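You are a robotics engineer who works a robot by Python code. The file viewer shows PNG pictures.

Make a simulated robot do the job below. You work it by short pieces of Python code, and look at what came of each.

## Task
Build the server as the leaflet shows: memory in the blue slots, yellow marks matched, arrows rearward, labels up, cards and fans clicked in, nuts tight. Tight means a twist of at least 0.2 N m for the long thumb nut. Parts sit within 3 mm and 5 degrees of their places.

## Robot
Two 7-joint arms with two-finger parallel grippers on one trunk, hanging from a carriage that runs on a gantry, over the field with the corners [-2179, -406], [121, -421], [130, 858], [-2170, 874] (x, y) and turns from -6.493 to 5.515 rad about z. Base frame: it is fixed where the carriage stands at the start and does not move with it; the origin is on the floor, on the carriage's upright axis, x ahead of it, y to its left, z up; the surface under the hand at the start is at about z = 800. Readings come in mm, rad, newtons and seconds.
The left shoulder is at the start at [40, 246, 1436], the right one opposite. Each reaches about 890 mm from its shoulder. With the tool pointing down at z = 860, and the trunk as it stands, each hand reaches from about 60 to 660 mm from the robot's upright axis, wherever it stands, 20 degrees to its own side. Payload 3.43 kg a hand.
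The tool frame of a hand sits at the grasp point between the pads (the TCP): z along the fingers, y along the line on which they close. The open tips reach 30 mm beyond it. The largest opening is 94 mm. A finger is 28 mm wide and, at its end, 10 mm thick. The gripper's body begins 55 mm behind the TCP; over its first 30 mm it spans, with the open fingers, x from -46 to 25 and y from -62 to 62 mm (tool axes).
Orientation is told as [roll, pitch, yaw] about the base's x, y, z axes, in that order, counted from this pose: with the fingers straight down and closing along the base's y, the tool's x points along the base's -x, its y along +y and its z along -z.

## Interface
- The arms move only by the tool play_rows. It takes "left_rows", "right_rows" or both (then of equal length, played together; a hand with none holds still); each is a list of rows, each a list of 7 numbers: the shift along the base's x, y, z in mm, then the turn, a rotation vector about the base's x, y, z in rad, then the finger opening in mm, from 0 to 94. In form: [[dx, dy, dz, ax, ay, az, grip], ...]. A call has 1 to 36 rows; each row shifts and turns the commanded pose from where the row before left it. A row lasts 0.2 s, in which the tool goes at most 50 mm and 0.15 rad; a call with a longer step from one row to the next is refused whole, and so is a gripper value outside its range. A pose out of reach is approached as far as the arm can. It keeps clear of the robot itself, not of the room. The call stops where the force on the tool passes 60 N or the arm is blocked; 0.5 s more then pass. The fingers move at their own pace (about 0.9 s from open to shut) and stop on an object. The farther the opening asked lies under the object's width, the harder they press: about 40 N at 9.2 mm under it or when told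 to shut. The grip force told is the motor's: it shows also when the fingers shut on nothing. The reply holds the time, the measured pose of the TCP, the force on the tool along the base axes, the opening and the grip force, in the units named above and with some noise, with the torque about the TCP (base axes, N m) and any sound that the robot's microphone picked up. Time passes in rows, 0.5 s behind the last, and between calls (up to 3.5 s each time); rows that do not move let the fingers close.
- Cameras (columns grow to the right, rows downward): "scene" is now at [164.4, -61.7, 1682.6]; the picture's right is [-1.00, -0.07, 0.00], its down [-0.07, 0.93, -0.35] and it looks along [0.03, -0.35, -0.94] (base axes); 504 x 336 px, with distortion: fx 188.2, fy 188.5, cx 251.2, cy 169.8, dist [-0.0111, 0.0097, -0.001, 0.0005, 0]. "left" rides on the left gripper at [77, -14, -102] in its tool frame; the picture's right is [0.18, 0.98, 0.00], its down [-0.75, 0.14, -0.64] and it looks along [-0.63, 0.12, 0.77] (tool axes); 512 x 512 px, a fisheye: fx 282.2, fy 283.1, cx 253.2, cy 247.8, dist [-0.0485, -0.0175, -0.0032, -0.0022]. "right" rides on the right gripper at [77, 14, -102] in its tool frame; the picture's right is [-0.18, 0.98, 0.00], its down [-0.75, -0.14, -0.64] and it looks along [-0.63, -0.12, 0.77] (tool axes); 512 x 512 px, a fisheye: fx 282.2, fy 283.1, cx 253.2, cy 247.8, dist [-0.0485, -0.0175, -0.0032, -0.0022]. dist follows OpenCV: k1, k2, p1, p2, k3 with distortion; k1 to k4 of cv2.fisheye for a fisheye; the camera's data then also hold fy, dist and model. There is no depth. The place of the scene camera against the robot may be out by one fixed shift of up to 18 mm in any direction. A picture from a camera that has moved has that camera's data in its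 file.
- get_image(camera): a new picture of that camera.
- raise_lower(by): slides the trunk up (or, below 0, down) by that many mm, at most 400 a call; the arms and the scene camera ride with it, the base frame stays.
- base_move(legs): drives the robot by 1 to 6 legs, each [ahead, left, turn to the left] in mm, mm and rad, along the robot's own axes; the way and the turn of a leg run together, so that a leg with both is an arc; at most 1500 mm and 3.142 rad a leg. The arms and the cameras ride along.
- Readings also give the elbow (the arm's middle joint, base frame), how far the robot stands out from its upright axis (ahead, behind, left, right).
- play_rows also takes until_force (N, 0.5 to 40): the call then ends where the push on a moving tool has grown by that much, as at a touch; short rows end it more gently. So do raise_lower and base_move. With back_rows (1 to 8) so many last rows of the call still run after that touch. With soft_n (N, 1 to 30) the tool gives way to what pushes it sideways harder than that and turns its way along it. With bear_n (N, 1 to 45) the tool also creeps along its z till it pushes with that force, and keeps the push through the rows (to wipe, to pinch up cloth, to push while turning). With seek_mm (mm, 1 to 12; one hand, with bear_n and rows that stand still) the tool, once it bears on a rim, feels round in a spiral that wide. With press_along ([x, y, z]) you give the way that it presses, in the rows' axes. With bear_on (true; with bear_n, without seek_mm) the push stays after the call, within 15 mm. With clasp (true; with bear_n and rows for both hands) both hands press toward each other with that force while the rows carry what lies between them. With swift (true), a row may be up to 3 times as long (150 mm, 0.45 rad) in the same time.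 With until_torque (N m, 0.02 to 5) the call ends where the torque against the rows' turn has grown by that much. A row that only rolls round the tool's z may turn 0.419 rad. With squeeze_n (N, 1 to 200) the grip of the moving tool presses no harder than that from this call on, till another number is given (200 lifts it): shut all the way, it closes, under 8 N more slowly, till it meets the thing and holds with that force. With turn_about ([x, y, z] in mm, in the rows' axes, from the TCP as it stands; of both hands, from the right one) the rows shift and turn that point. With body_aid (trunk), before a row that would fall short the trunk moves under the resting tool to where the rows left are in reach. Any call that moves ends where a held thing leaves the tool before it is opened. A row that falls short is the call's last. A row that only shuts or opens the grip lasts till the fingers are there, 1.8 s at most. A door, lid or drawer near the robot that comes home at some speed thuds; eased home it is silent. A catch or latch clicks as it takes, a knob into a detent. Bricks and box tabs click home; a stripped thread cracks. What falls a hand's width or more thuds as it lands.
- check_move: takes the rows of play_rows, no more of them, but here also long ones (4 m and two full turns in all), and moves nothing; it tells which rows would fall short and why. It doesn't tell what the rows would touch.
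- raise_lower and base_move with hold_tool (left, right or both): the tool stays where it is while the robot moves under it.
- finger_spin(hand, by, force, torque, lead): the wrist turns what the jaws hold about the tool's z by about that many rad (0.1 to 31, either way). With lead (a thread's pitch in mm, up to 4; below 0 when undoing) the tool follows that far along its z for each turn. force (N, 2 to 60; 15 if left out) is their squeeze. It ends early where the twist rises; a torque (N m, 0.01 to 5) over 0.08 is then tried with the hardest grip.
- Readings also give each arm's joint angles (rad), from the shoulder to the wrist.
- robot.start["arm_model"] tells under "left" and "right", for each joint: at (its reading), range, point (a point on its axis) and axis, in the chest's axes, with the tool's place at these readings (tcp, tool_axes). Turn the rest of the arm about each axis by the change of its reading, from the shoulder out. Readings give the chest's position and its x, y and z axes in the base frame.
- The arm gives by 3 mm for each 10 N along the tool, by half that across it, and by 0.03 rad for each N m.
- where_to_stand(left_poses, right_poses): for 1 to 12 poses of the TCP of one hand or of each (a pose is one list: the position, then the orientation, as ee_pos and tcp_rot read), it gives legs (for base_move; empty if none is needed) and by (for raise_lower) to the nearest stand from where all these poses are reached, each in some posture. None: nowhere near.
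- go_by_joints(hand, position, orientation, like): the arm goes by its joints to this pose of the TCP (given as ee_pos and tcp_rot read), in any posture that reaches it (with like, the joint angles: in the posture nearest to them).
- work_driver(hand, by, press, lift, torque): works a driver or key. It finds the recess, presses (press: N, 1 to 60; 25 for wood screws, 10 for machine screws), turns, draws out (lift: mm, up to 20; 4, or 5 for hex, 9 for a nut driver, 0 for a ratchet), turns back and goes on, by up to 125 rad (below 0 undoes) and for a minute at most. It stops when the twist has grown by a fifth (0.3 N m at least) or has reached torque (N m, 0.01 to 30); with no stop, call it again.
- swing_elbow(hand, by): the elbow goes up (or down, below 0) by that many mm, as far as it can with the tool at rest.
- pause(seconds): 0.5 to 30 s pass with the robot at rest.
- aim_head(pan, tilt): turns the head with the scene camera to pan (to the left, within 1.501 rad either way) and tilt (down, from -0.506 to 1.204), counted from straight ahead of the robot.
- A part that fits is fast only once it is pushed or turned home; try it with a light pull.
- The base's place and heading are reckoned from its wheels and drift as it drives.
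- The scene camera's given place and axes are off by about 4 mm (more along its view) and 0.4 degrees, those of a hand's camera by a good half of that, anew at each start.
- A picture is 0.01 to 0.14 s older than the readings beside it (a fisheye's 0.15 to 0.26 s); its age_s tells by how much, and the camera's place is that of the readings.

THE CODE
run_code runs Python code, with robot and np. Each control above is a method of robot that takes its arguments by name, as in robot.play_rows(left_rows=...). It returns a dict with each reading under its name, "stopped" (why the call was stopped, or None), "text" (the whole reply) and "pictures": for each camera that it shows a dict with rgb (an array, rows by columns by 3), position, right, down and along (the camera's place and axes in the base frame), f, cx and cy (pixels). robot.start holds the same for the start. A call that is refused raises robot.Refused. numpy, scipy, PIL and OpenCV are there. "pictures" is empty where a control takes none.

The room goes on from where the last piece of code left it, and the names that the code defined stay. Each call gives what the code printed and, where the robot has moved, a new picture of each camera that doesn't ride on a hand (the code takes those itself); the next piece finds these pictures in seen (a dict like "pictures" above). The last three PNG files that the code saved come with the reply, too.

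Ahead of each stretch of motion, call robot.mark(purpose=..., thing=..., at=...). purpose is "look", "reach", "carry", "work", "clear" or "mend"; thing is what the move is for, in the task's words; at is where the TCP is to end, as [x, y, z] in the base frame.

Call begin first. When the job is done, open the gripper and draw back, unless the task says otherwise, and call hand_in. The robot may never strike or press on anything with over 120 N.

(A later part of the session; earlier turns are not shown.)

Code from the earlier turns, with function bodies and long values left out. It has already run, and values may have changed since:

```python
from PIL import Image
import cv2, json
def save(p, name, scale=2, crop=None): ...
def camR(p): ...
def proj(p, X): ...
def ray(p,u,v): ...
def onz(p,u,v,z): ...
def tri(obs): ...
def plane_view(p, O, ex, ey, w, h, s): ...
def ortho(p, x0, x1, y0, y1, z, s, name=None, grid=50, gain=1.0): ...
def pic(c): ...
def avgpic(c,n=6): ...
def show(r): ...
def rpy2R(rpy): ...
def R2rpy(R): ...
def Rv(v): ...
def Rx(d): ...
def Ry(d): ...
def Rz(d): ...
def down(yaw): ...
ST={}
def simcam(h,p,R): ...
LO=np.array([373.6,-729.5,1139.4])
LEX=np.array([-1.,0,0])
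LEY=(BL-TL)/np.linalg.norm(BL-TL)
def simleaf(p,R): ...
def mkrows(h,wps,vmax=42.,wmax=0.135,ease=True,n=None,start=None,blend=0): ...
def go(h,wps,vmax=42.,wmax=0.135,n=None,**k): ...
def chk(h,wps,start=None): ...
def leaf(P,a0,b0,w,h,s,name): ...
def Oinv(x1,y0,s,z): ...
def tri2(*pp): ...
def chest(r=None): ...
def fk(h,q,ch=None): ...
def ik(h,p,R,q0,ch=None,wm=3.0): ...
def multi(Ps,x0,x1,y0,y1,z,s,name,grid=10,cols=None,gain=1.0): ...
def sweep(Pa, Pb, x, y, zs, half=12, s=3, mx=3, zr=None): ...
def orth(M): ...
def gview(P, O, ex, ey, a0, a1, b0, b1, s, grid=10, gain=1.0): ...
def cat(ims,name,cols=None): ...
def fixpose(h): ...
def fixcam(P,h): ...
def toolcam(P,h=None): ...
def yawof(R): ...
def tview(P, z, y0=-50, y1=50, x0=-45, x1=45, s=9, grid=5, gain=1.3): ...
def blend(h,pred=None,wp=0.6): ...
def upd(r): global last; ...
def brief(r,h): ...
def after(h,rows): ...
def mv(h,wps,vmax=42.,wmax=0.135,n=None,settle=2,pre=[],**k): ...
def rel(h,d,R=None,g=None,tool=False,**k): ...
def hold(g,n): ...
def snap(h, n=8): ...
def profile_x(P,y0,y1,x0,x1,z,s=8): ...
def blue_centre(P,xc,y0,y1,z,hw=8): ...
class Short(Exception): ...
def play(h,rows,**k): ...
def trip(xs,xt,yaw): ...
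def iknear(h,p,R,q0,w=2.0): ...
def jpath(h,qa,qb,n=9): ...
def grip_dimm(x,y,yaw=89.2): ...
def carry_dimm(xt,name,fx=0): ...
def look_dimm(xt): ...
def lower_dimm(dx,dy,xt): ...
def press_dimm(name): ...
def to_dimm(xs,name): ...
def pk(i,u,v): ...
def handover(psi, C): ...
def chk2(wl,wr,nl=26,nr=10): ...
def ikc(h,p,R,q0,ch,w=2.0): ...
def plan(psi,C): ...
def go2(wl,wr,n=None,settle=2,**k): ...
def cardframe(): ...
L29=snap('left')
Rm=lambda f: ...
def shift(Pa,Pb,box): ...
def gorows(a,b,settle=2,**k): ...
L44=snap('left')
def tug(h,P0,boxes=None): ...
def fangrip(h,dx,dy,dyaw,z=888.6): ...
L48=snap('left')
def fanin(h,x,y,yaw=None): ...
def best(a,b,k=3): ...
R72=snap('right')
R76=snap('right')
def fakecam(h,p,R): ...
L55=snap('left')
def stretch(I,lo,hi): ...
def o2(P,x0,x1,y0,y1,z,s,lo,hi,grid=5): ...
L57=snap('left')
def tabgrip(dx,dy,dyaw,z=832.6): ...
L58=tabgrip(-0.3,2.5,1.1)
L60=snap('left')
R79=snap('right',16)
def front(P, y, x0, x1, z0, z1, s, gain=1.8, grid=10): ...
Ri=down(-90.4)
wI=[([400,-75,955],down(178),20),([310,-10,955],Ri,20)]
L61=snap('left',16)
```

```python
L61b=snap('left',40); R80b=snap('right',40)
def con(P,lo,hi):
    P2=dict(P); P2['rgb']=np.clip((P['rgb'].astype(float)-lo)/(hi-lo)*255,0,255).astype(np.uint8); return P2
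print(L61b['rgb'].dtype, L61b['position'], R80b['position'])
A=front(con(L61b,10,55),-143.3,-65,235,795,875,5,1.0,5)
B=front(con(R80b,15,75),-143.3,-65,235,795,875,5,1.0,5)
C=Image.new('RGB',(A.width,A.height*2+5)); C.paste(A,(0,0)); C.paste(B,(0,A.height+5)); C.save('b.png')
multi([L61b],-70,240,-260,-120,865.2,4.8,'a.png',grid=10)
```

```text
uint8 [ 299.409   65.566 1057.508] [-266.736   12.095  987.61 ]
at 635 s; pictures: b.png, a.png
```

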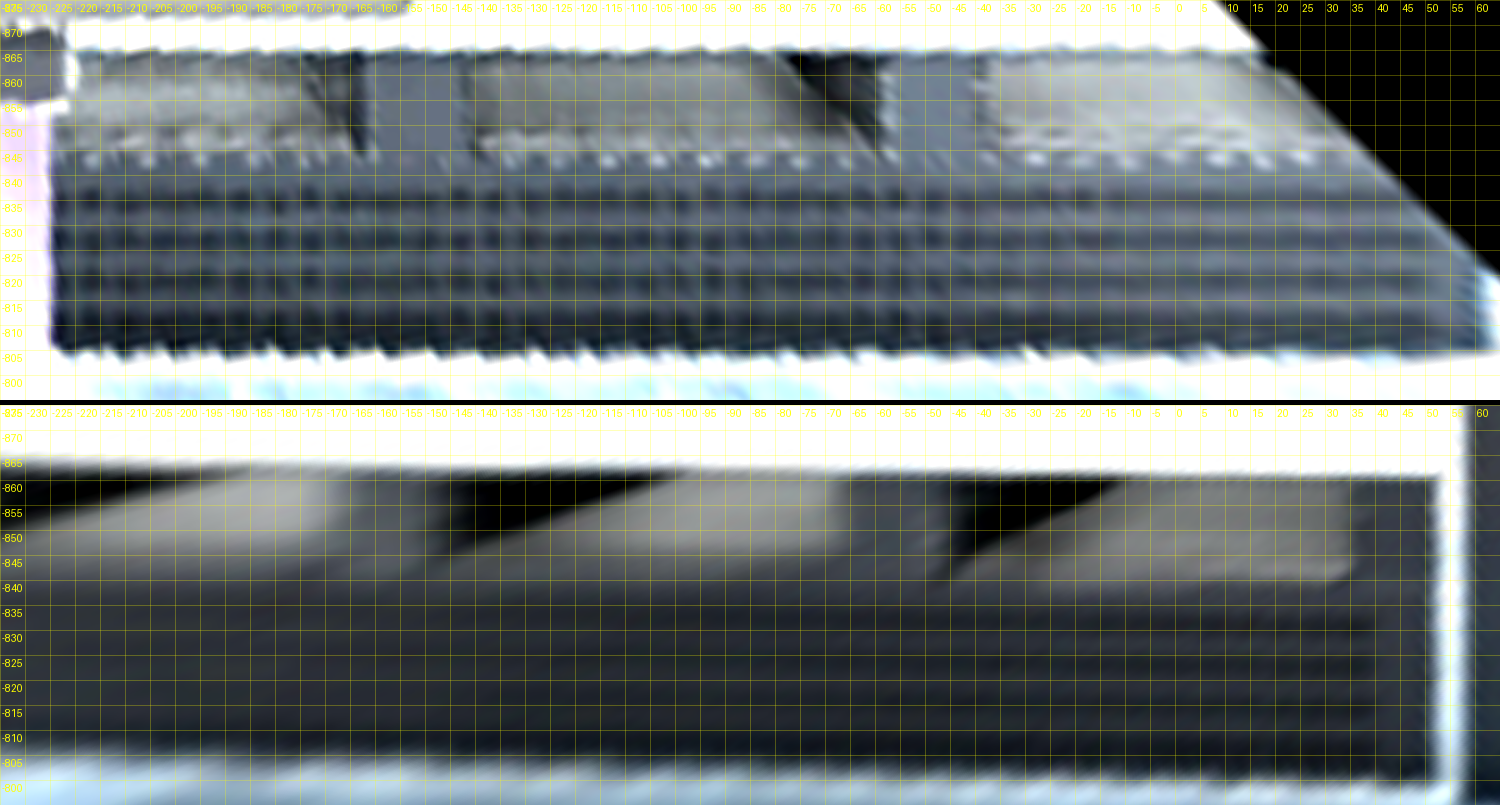

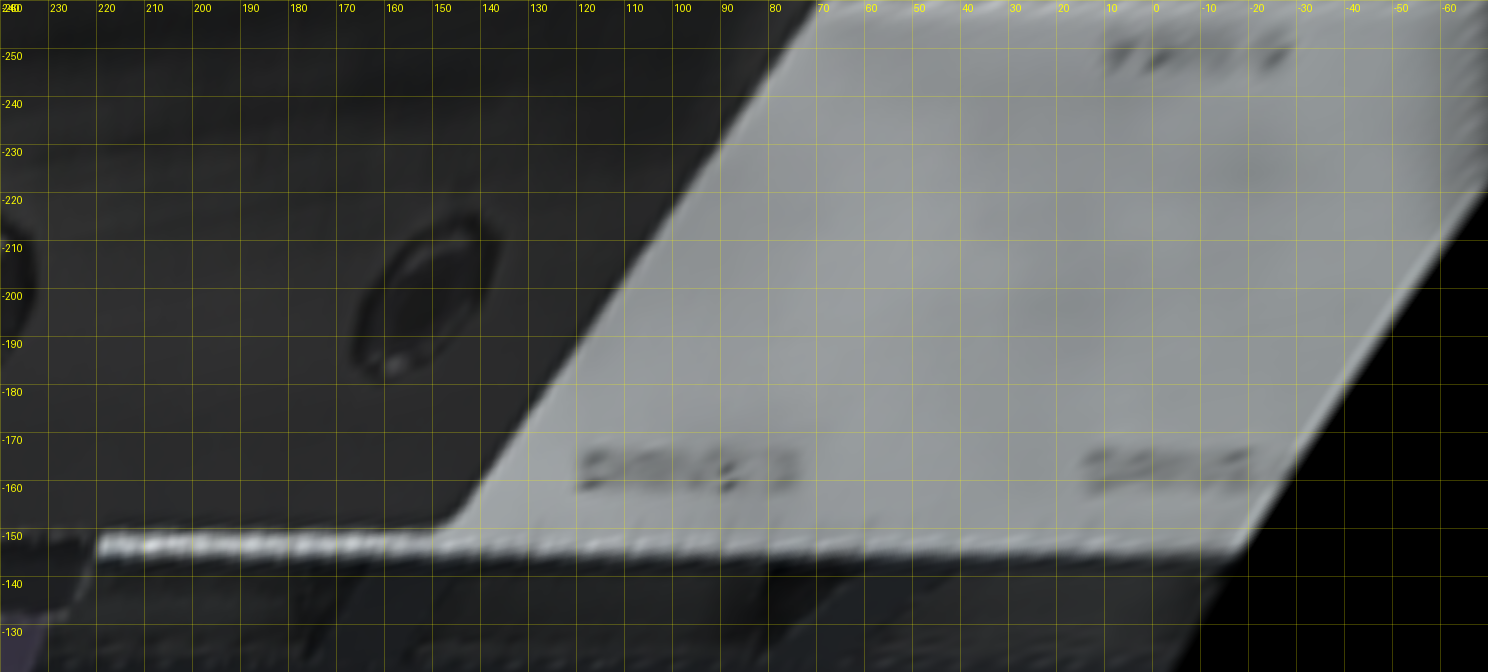

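```python
from scipy.ndimage import gaussian_filter1d
def hedge(P,z,ya,yb,xa,xb,s=8,sign=None):
    # edge running along tool y, between labels xa..xb (label = -x); returns label at y=0 and slope in degrees (positive = clockwise)
    im=plane_view(toolcam(P),np.array([-xa,ya,z]),[0,1,0],[-1,0,0],yb-ya,xb-xa,s).astype(float).mean(2)
    im=gaussian_filter1d(im,4,axis=1); g=gaussian_filter1d(im,3,axis=0,order=1)
    if sign is None: sign=np.sign(g.mean(1)[np.argmax(abs(g.mean(1)))])
    g=g*sign; v=[]
    for j in range(g.shape[1]):
        c=np.clip(g[:,j]-0.4*g[:,j].max(),0,None); v.append((c*np.arange(len(c))).sum()/c.sum())
    u=ya+np.arange(len(v))/s; v=xa+np.array(v)/s; k=np.polyfit(u,v,1); return round(k[1],2),round(np.degrees(k[0]),2),round(np.std(v-np.polyval(k,u)),2)
def vedge(P,z,ya,yb,xa,xb,s=8,sign=None):
    im=plane_view(toolcam(P),np.array([-xa,ya,z]),[0,1,0],[-1,0,0],yb-ya,xb-xa,s).astype(float).mean(2).T
    im=gaussian_filter1d(im,4,axis=1); g=gaussian_filter1d(im,3,axis=0,order=1)
    if sign is None: sign=np.sign(g.mean(1)[np.argmax(abs(g.mean(1)))])
    g=g*sign; v=[]
    for j in range(g.shape[1]):
        c=np.clip(g[:,j]-0.4*g[:,j].max(),0,None); v.append((c*np.arange(len(c))).sum()/c.sum())
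    u=xa+np.arange(len(v))/s; v=ya+np.array(v)/s; k=np.polyfit(u,v,1); return round(k[1],2),round(-np.degrees(k[0]),2),round(np.std(v-np.polyval(k,u)),2)
for n in ['L58','L60','L61b']:
    P=globals()[n]; print(n,hedge(P,16.6,-15,17,17.5,23,sign=1),hedge(P,16.6,-15,22,39,46,sign=1),hedge(P,16.6,-15,17,11,14.2,sign=-1))
print('L57',hedge(L57,50,-28,30,18,26,sign=1),hedge(L57,50,-25,30,41,48,sign=1),vedge(L57,50,-30,-24.5,48,90,sign=1),vedge(L57,50,31,37,48,90,sign=-1),vedge(L57,50,38,45,58,90,sign=-1))
tview(L61b,16.6,-30,35,-20,62,s=10,grid=5,gain=1.2).save('b.png')
```

```text
L58 (np.float64(19.67), np.float64(0.12), np.float64(0.09)) (np.float64(42.69), np.float64(0.03), np.float64(0.14)) (np.float64(12.81), np.float64(-0.21), np.float64(0.07))
L60 (np.float64(19.56), np.float64(0.16), np.float64(0.16)) (np.float64(42.7), np.float64(0.05), np.float64(0.14)) (np.float64(12.79), np.float64(-0.25), np.float64(0.08))
L61b (np.float64(19.39), np.float64(-0.24), np.float64(0.12)) (np.float64(42.62), np.float64(-0.12), np.float64(0.13)) (np.float64(12.65), np.float64(-0.04), np.float64(0.07))
L57 (np.float64(21.18), np.float64(-1.2), np.float64(0.09)) (np.float64(44.21), np.float64(-1.0), np.float64(0.16)) (np.float64(-29.68), np.float64(-1.98), np.float64(0.4)) (np.float64(33.13), np.float64(-0.42), np.float64(0.13)) (np.float64(40.98), np.float64(0.08), np.float64(0.13))
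at 635 s; pictures: b.png
```

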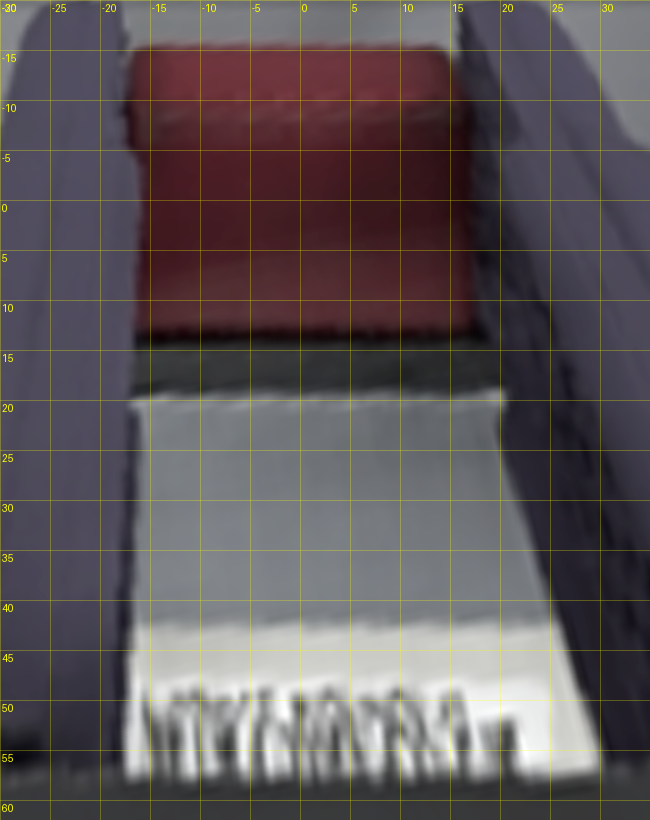

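```python
Ri=down(-90.15)
robot.mark(purpose="carry", thing="first drive to bay DRIVE 1", at=[306.6,-8,877.5])
w=[([306.8,-8,915],Ri,20),([306.6,-8,877.5],Ri,20)]
chk('left',w)
r=mv('left',w,vmax=22)
L62=snap('left',16); R81=snap('right',30); save(L62,'a.png',2)
def side(P,x,y0,y1,z0,z1,s,gain=1.4,grid=5):
    return gview(P,[x,0,0],[0,1,0],[0,0,-1],y0,y1,-z1,-z0,s,grid,gain)
side(R81,269,-175,15,795,900,7,1.6).save('b.png')
front(con(L62,10,70),-142.5,-65,235,795,875,5,1.0,5).save('c.png')
```

```text
every row is in reach
left t=636.8 est=[306.2  -7.9 876.7] read=[305.5, -7.9, 875.9] rpy=[ -0.    0.  -90.3] w=35.1 gf=39.9 F=[0.4, 0.5, -1.3] T=[0.13, -0.01, -0.01] q=[ 0.81  0.8  -1.9   2.07 -0.94 -0.85  2.64]
at 637 s; pictures: scene, a.png, b.png, c.png
```

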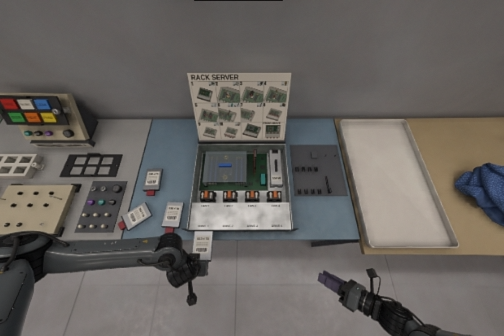

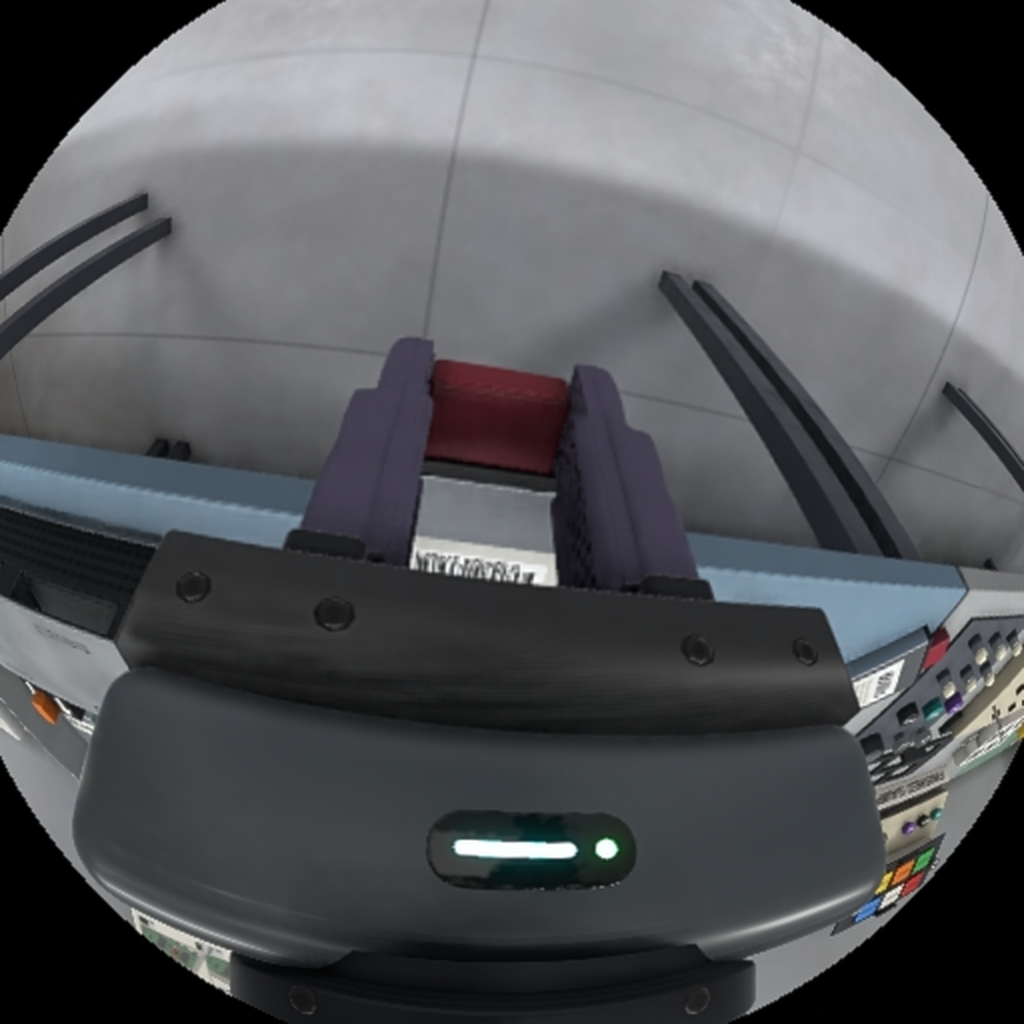

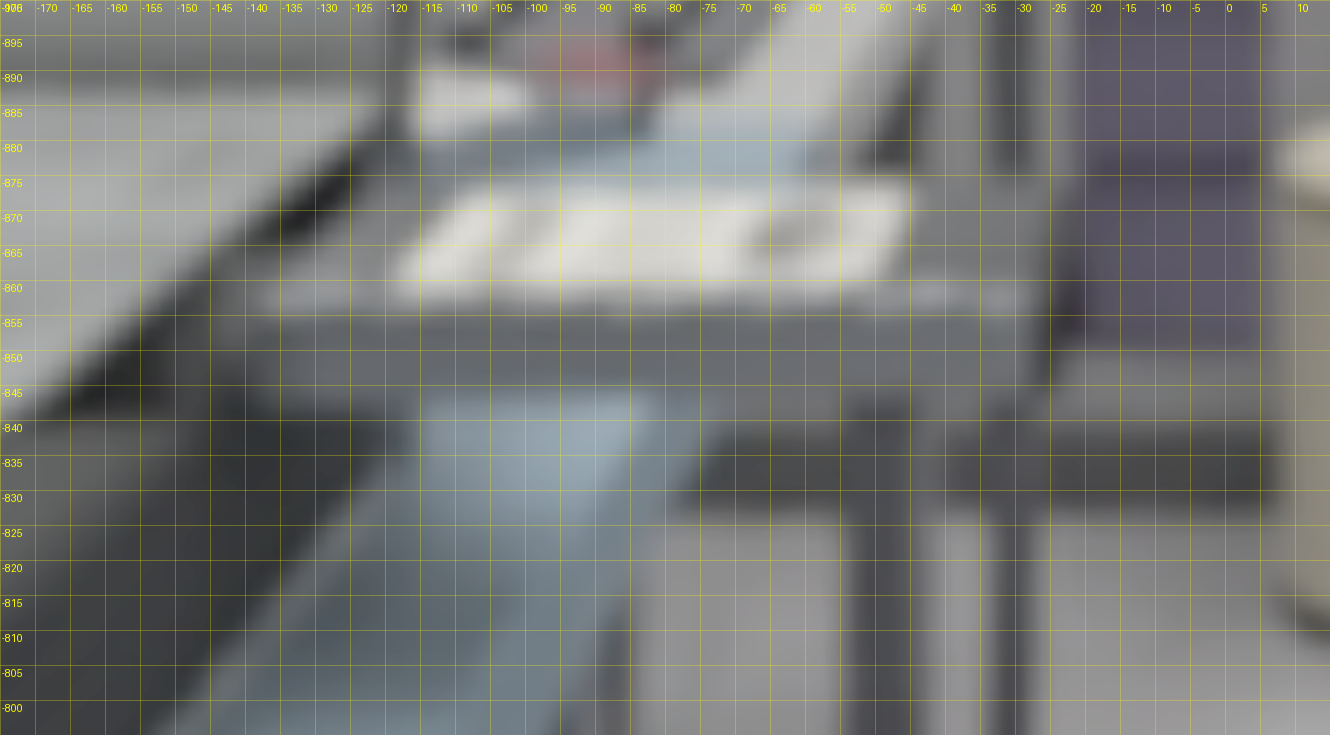

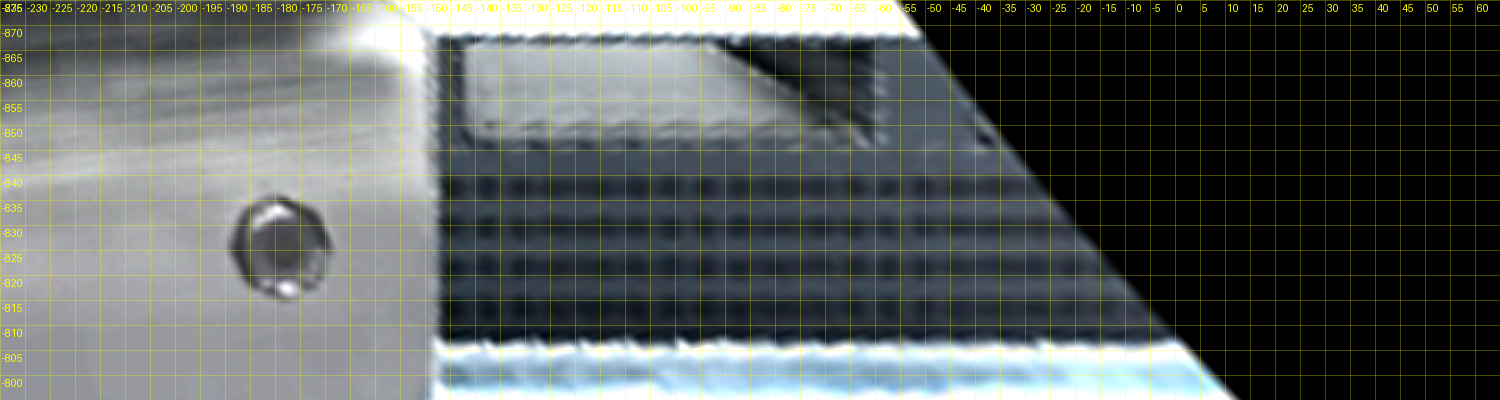

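```python
def pv(P,x0,x1,y0,y1,z,s=4):
    return plane_view(P,[x1,y0,z],[-1,0,0],[0,1,0],x1-x0,y1-y0,s).astype(np.float32).mean(2)
def pshift(Pa,Pb,box,z,s=4):
    a=pv(Pa,*box,z,s); b=pv(Pb,*box,z,s)
    f=lambda a:(cv2.GaussianBlur(a,(0,0),3)-cv2.GaussianBlur(a,(0,0),14))
    a,b=f(a),f(b); m=int(7*s)
    res=cv2.matchTemplate(b,a[m:-m,m:-m],cv2.TM_CCOEFF_NORMED); _,mx,_,loc=cv2.minMaxLoc(res)
    return np.array([-(loc[0]-m)/s,(loc[1]-m)/s]),round(mx,2)
for a,b,box,box2 in [('L44','L48',(72,136,-256,-226),(10,150,-345,-290)),('L45','L49',(72,136,-256,-226),None),('L44','L45',(175,240,-256,-226),None),('L48','L49',(275,345,-256,-226),None),('L48','L49',(72,136,-256,-226),None),('R72','R76',(175,240,-256,-226),None),('R72','R73',(175,240,-256,-226),None),('R72','R73',(-30,35,-256,-226),None),('R76','R77',(72,136,-256,-226),None)]:
    print(a,b,[(z,*pshift(globals()[a],globals()[b],box,z)) for z in (862,866,870)])
print('board', [(z,*pshift(L44,L48,(60,130,-400,-340),z)) for z in (807,811,815)])
print('board', [(z,*pshift(R72,R76,(60,130,-400,-340),z)) for z in (807,811,815)])
```

```text
L44 L48 [(862, array([3.75, 0.5 ]), 0.94), (866, array([1.25, 0.5 ]), 0.94), (870, array([-1. ,  0.5]), 0.94)]
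L45 L49 [(862, array([4.75, 0.  ]), 0.9), (866, array([1.25, 0.5 ]), 0.9), (870, array([-2. ,  0.5]), 0.87)]
L44 L45 [(862, array([-2.  ,  0.75]), 0.98), (866, array([-1.25, -0.25]), 0.98), (870, array([-0.25, -1.5 ]), 0.97)]
L48 L49 [(862, array([0.5, 1. ]), 0.99), (866, array([-0.25,  0.  ]), 0.99), (870, array([-0.75, -0.75]), 0.99)]
L48 L49 [(862, array([-2.5,  0.5]), 0.98), (866, array([-1.75, -0.25]), 0.97), (870, array([-1.  , -1.25]), 0.97)]
R72 R76 [(862, array([1.75, 0.75]), 0.93), (866, array([-0.75,  0.75]), 0.92), (870, array([-3.,  1.]), 0.91)]
R72 R73 [(862, array([-0.75,  2.  ]), 0.99), (866, array([-1.5,  1. ]), 0.98), (870, array([-2.5 ,  0.25]), 0.98)]
R72 R73 [(862, array([-2.5,  1. ]), 0.99), (866, array([-1.75,  0.5 ]), 1.0), (870, array([-1.25, -0.5 ]), 0.99)]
R76 R77 [(862, array([1.25, 0.75]), 0.99), (866, array([ 0.5 , -0.25]), 0.98), (870, array([-0.5, -1. ]), 0.98)]
board [(807, array([ 1.25, -2.75]), 0.43), (811, array([ 4.5, -3. ]), 0.37), (815, array([-2.75,  0.25]), 0.44)]
board [(807, array([0.  , 0.75]), 0.65), (811, array([-1.75,  0.75]), 0.65), (815, array([-3.5,  1. ]), 0.65)]
at 637 s; pictures: none, as the robot has not moved
```

```python
robot.mark(purpose="work", thing="slide the first drive into bay DRIVE 1", at=[306,-125,880.7])
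rows=[[0,-1,2.0,0,0,0.001,20]]*2+[[0,-2.5,0,0,0,0,20]]*10
r=play('left',rows,until_force=5)
R82=snap('right',30); L63=snap('left')
side(R82,269,-175,15,795,900,7,1.6).save('b.png')
print('drive in the grip',shift(L62,L63,(215,225,270,288)))
```

```text
left t=639.5 est=[306.3 -35.  880.7] read=[306.3, -35.7, 880.3] rpy=[  0.    0.  -90.3] w=35.1 gf=40.1 F=[-1.1, 0.1, -2.4] T=[0.12, 0.0, 0.02] q=[ 0.86  0.79 -1.88  2.04 -0.98 -0.79  2.65]
drive in the grip [ 0.06 -0.03]
at 640 s; pictures: scene, b.png
```

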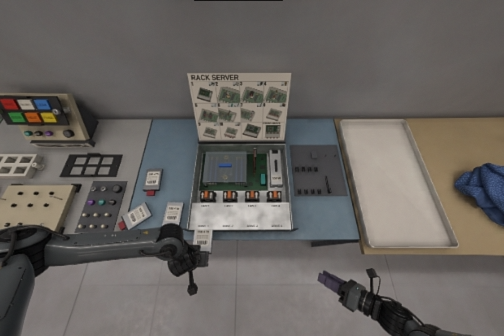

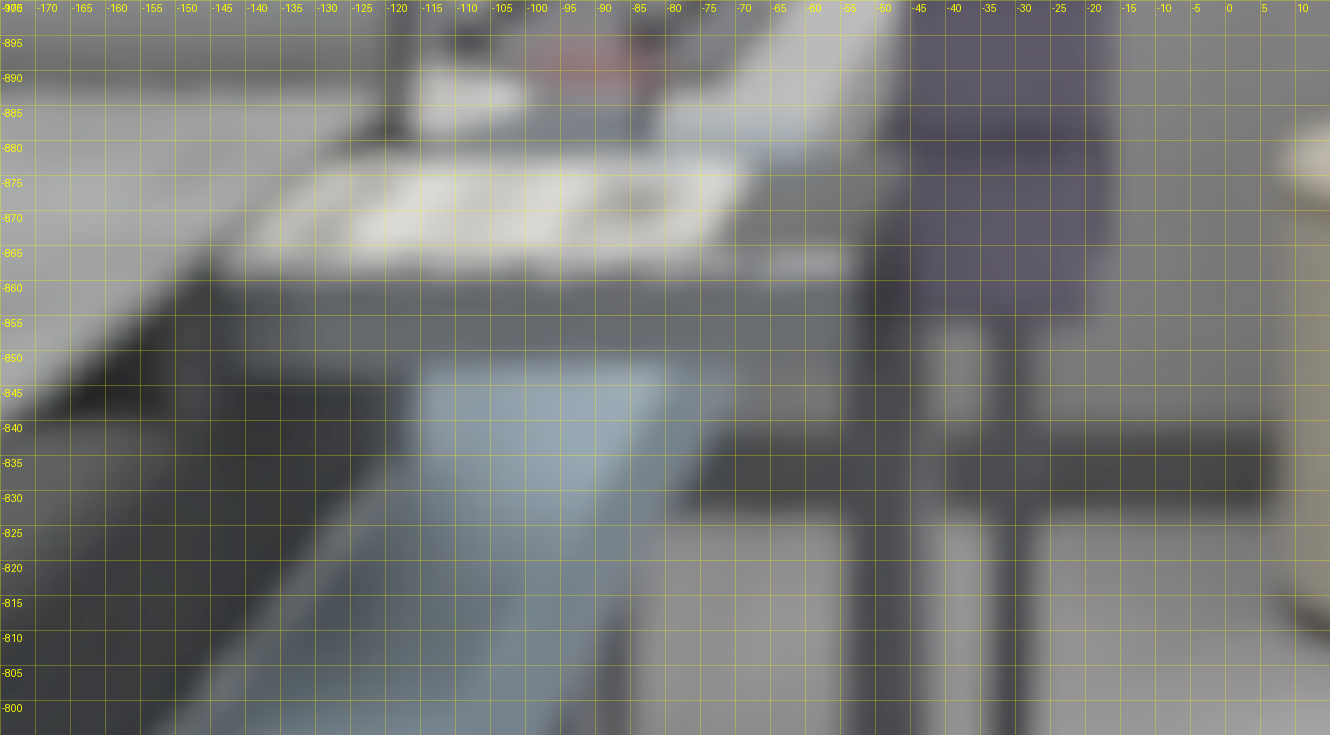

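```python
rows=[[0,-5,0,0,0,0,20]]*16+[[0,-2,0,0,0,0,20]]*10
r=play('left',rows,until_force=10)
R83=snap('right',30); L64=snap('left',16); save(L64,'a.png',2)
side(R83,269,-175,15,795,900,7,1.6).save('b.png')
print('drive in the grip',shift(L62,L64,(215,225,270,250)))
multi([L64],190,400,-200,-100,867.7,7,'c.png',grid=5,gain=1.3)
```

```text
left t=644.9 est=[ 305.4 -121.8  880.5] read=[305.9, -121.4, 881.1] rpy=[  0.1   0.2 -90.2] w=35.1 gf=39.5 F=[0.8, 2.7, -1.7] T=[0.16, 0.01, 0.0] q=[ 0.95  0.73 -1.8   1.85 -1.04 -0.61  2.58]
   >> stopped in row 24 (left hand): the force on the tool changed by as much as was asked; the commanded pose now lies on the row's line, as far along as the tool got
drive in the grip [-3.48 -0.91]
at 645 s; pictures: scene, a.png, b.png, c.png
```

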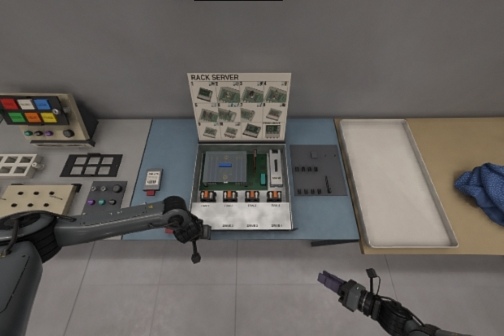

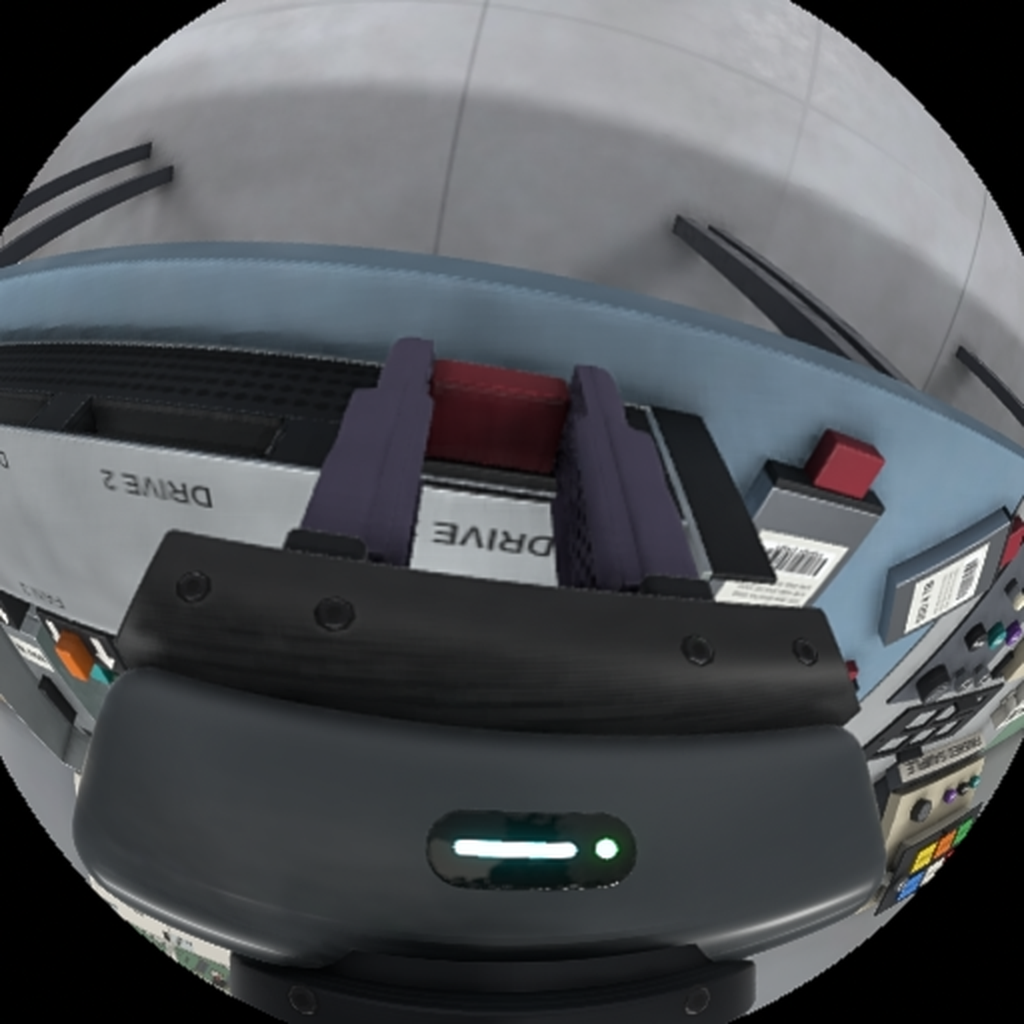

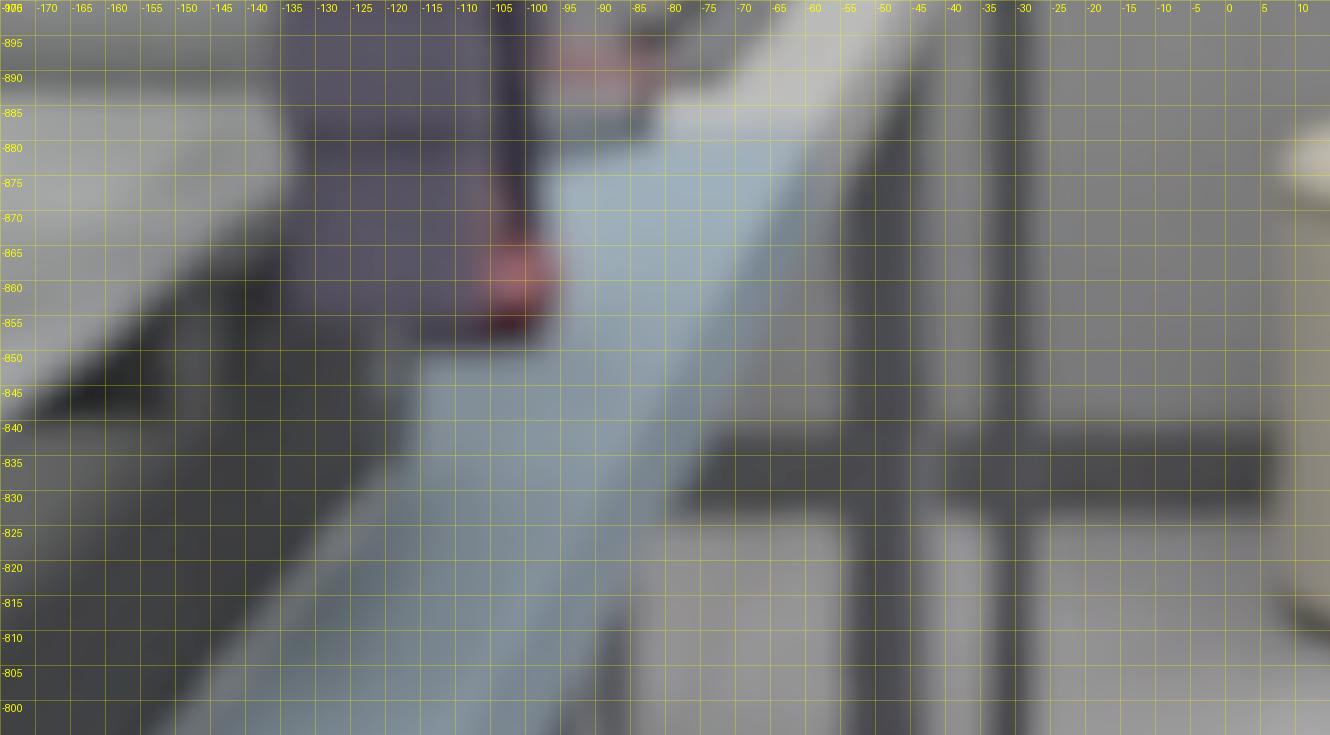

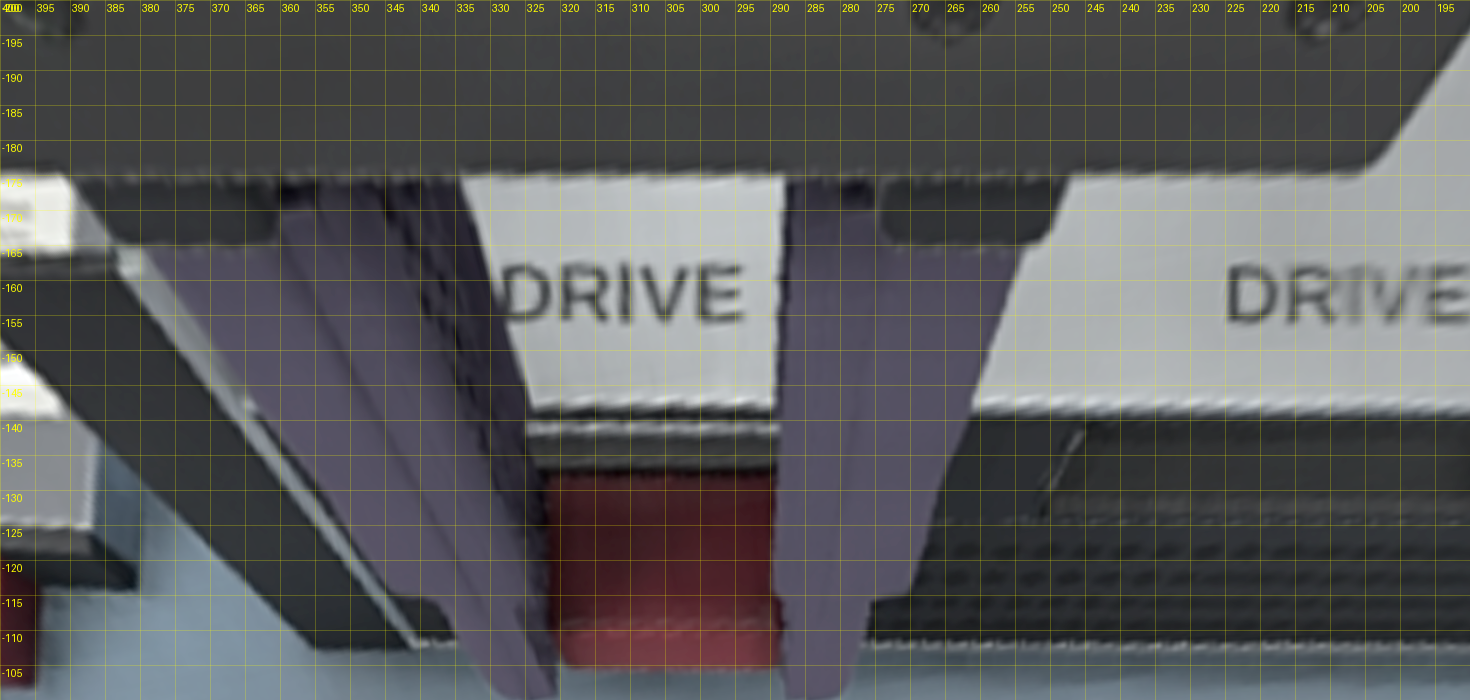

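```python
robot.mark(purpose="work", thing="press the first drive home", at=[305.4,-122.5,880.5])
r=play('left',[[0,-0.7,0,0,0,0,20]]*9,until_force=18)
R84=snap('right',16); L65=snap('left',16)
print('chassis',shift(R83,R84,(170,10,290,70)),'hand vs chassis',shift(L64,L65,(30,185,150,275)),shift(L64,L65,(370,200,450,290)))
Image.fromarray(plane_view(L29,LO+320*LEX+275*LEY,LEX,LEY,100,40,14)).save('a.png')
multi([L60,L65],420,720,-300,-110,815.5,2.5,'b.png',grid=10,gain=1.0)
```

```text
left t=647.1 est=[ 305.5 -121.7  880.6] read=[306.0, -121.6, 881.0] rpy=[  0.    0.3 -90.3] w=35.1 gf=39.4 F=[-0.5, 12.7, 0.6] T=[0.06, 0.0, 0.07] q=[ 0.95  0.73 -1.79  1.85 -1.04 -0.6   2.58]
chassis [-0.37 -1.78] hand vs chassis [-0.32  0.39] [0.44 0.31]
at 647 s; pictures: scene, a.png, b.png
```

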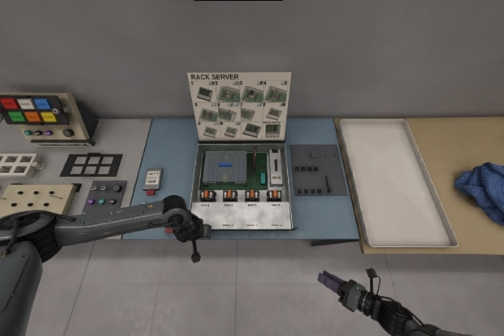

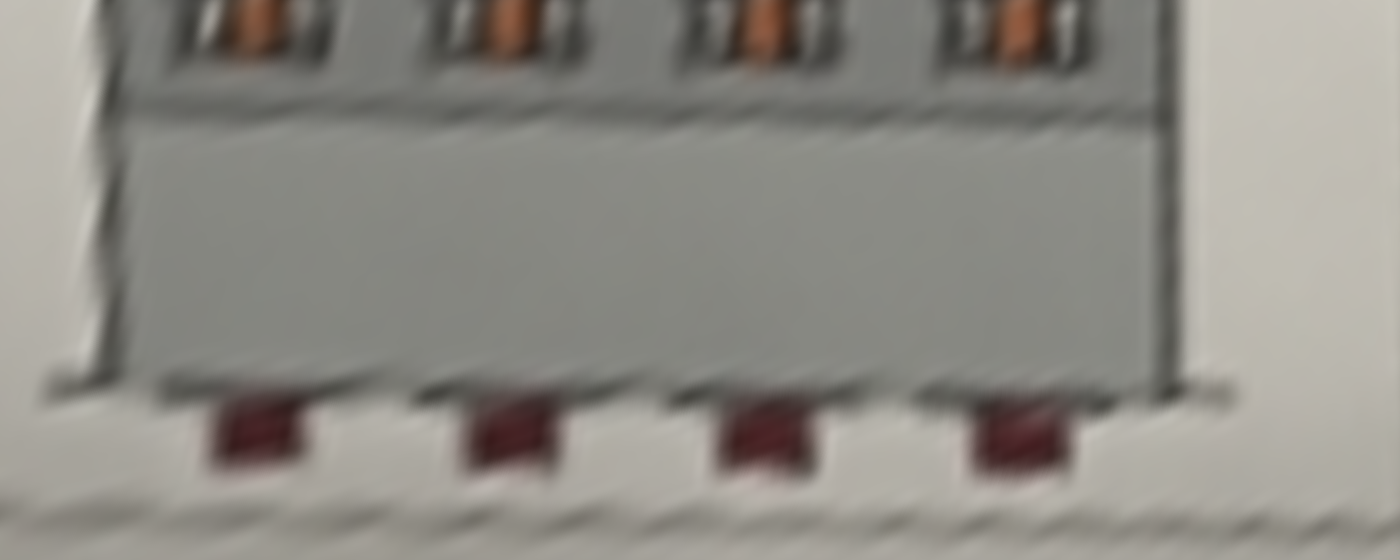

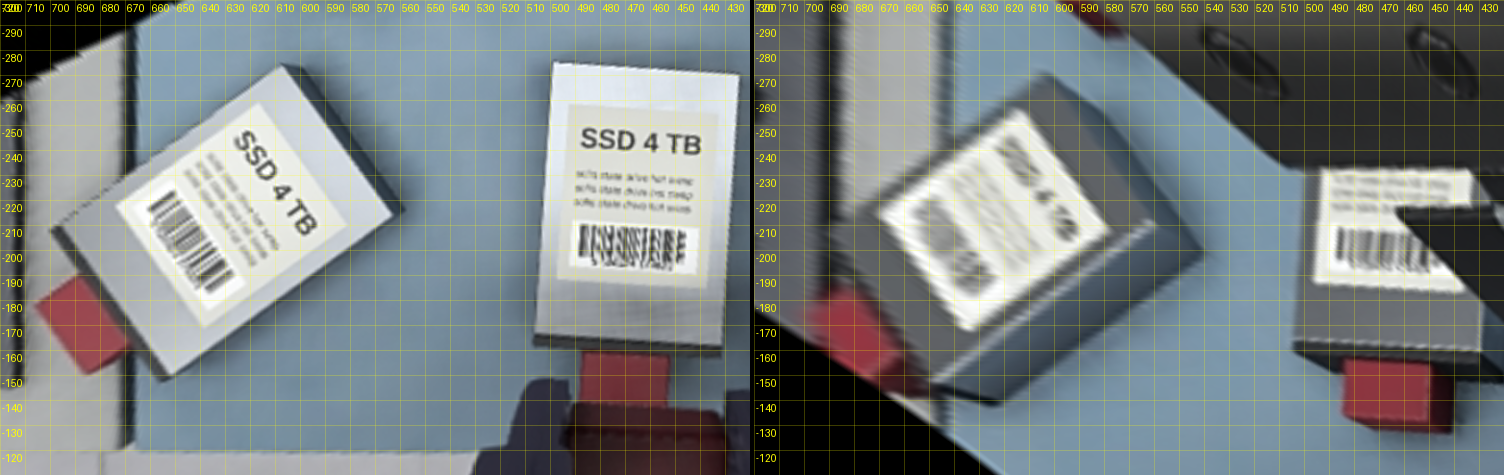

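```python
r=play('left',[[0,-0.9,0,0,0,0,20]]*8,until_force=12)
r=robot.pause(seconds=0.5); upd(r); brief(r,'left')
R85=snap('right',16); L66=snap('left',16)
print('chassis',shift(R83,R85,(170,10,290,70)),'mat edge',shift(R83,R85,(300,30,450,90)),'hand vs chassis',shift(L64,L66,(30,185,150,275)),shift(L64,L66,(370,200,450,290)))
```

```text
left t=648.8 est=[ 306.5 -123.   879.6] read=[307.2, -123.3, 880.1] rpy=[  0.    1.2 -90.5] w=35.1 gf=39.7 F=[-0.7, 21.8, 1.9] T=[0.26, 0.02, 0.08] q=[ 0.95  0.73 -1.79  1.84 -1.05 -0.59  2.57]
left t=649.3 est=[ 306.5 -123.   879.6] read=[307.2, -123.4, 880.1] rpy=[  0.    1.2 -90.5] w=35.1 gf=39.7 F=[-1.4, 22.4, 1.8] T=[0.31, 0.03, 0.1] q=[ 0.95  0.73 -1.79  1.83 -1.05 -0.58  2.57]
chassis [-0.7 -3.1] mat edge [-4.03 -3.81] hand vs chassis [-0.68  0.96] [1.5  1.22]
at 649 s; pictures: scene
```

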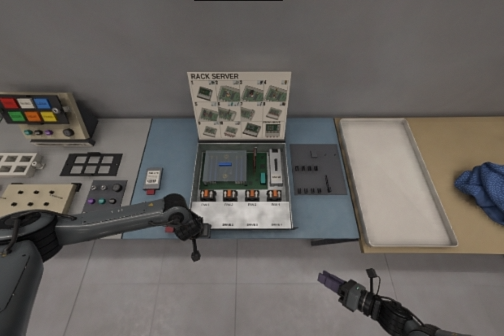

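```python
r=play('left',[[0,4.4,0,0,0,0,20]]*3+hold(20,1))
ST['left']['R']=orth(ST['left']['R'])
def test(wps,n=36):
    r=robot.check_move(left_rows=mkrows('left',wps,n=n)); return r['text'][:200]
p0=ST['left']['p']
out=[(p0+[0,25,12],None,46),([330,-85,930],None,46)]
for bx in (204,102,0):
    Rq=down(266.2)
    print('yaw -90 bay',bx,test(out+[([474,-143,900],Rq,50),([474,-143,832],Rq,50),([474,-120,930],Rq,20),([bx,-8,930],down(269.8),20),([bx,-8,880.5],None,20),([bx,-122,880.5],None,20)]))
    Rq=down(86.2)
    print('yaw +90 bay',bx,test(out+[([400,-110,940],down(180),50),([474,-143,900],Rq,50),([474,-143,832],Rq,50),([474,-140,930],Rq,20),([bx,-90,925],down(89.8),20),([bx,-8,915],down(89.8),20),([bx,-8,880.5],None,20),([bx,-122,880.5],None,20)]))
```

```text
left t=650.2 est=[ 305.9 -122.6  880. ] read=[307.0, -123.1, 880.4] rpy=[  0.2   0.6 -90.4] w=35.1 gf=40.2 F=[0.4, 2.8, -3.7] T=[0.46, -0.02, -0.07] q=[ 0.94  0.73 -1.79  1.85 -1.05 -0.6   2.58]
yaw -90 bay 204 left hand would fall short: row 28 (row 28: joint 5, 7 at its end (1 is at the shoulder); short by 26.0 mm and 0.017 rad; another posture of the arm reaches the last pose; with body_aid the robot look
yaw +90 bay 204 every row is in reach
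yaw -90 bay 102 left hand would fall short: row 25, 26, 27, 28, 29 (row 25: joint 5, 7 at its end (1 is at the shoulder); short by 10.0 mm and 0.0 rad; another posture of the arm reaches the last pose; with body_aid 
yaw +90 bay 102 every row is in reach
yaw -90 bay 0 left hand would fall short: row 23, 24, 25, 26, 27, 28, 29, 30 (row 23: joint 5, 7 at its end (1 is at the shoulder); short by 8.0 mm and 0.0 rad; another posture of the arm reaches the last pose; wit
yaw +90 bay 0 every row is in reach
at 650 s; pictures: scene
```

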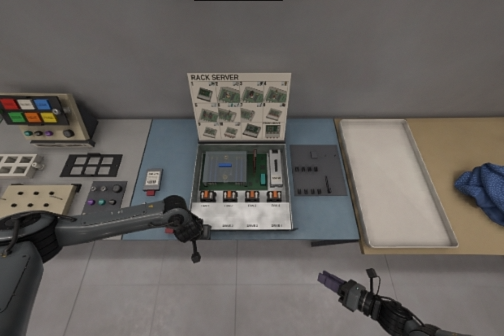

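```python
robot.mark(purpose="clear", thing="first drive", at=[306,-112,925])
r=play('left',hold(46,1))
p0=ST['left']['p']; Rq=down(86.2)
w=[(p0+[0,5,8],None,46),([308,-112,925],down(269.7),46),([390,-125,945],down(185),52),([468,-143,905],Rq,52),([473.5,-144,890],Rq,52),([473.5,-144,866],Rq,52)]
chk('left',w)
robot.mark(purpose="reach", thing="second drive's red tab", at=[473.5,-144,866])
r=mv('left',w,vmax=30,wmax=0.135)
L67=snap('left'); save(L67,'a.png',2); R86=snap('right',16)
tview(L67,ST['left']['p'][2]-815.6,-55,55,-130,30,s=6,grid=5,gain=1.2).save('b.png')
side(R86,269,-175,15,795,900,6,1.6).save('c.png')
```

```text
left t=651.5 est=[ 305.2 -123.1  880.3] read=[304.5, -123.3, 880.4] rpy=[  0.1   0.3 -90.3] w=46.3 gf=0.1 F=[0.0, 1.8, 0.7] T=[0.05, 0.01, -0.03] q=[ 0.94  0.73 -1.79  1.85 -1.04 -0.61  2.58]
every row is in reach
left t=657.6 est=[ 473.7 -144.4  866. ] read=[473.0, -145.3, 865.4] rpy=[-0.  -0.1 86.4] w=52.5 gf=0.0 F=[0.1, -0.1, 0.7] T=[0.0, 0.02, -0.02] q=[ 1.18  1.03 -2.13  1.76 -0.7  -0.34 -0.99]
at 658 s; pictures: scene, a.png, b.png, c.png
```

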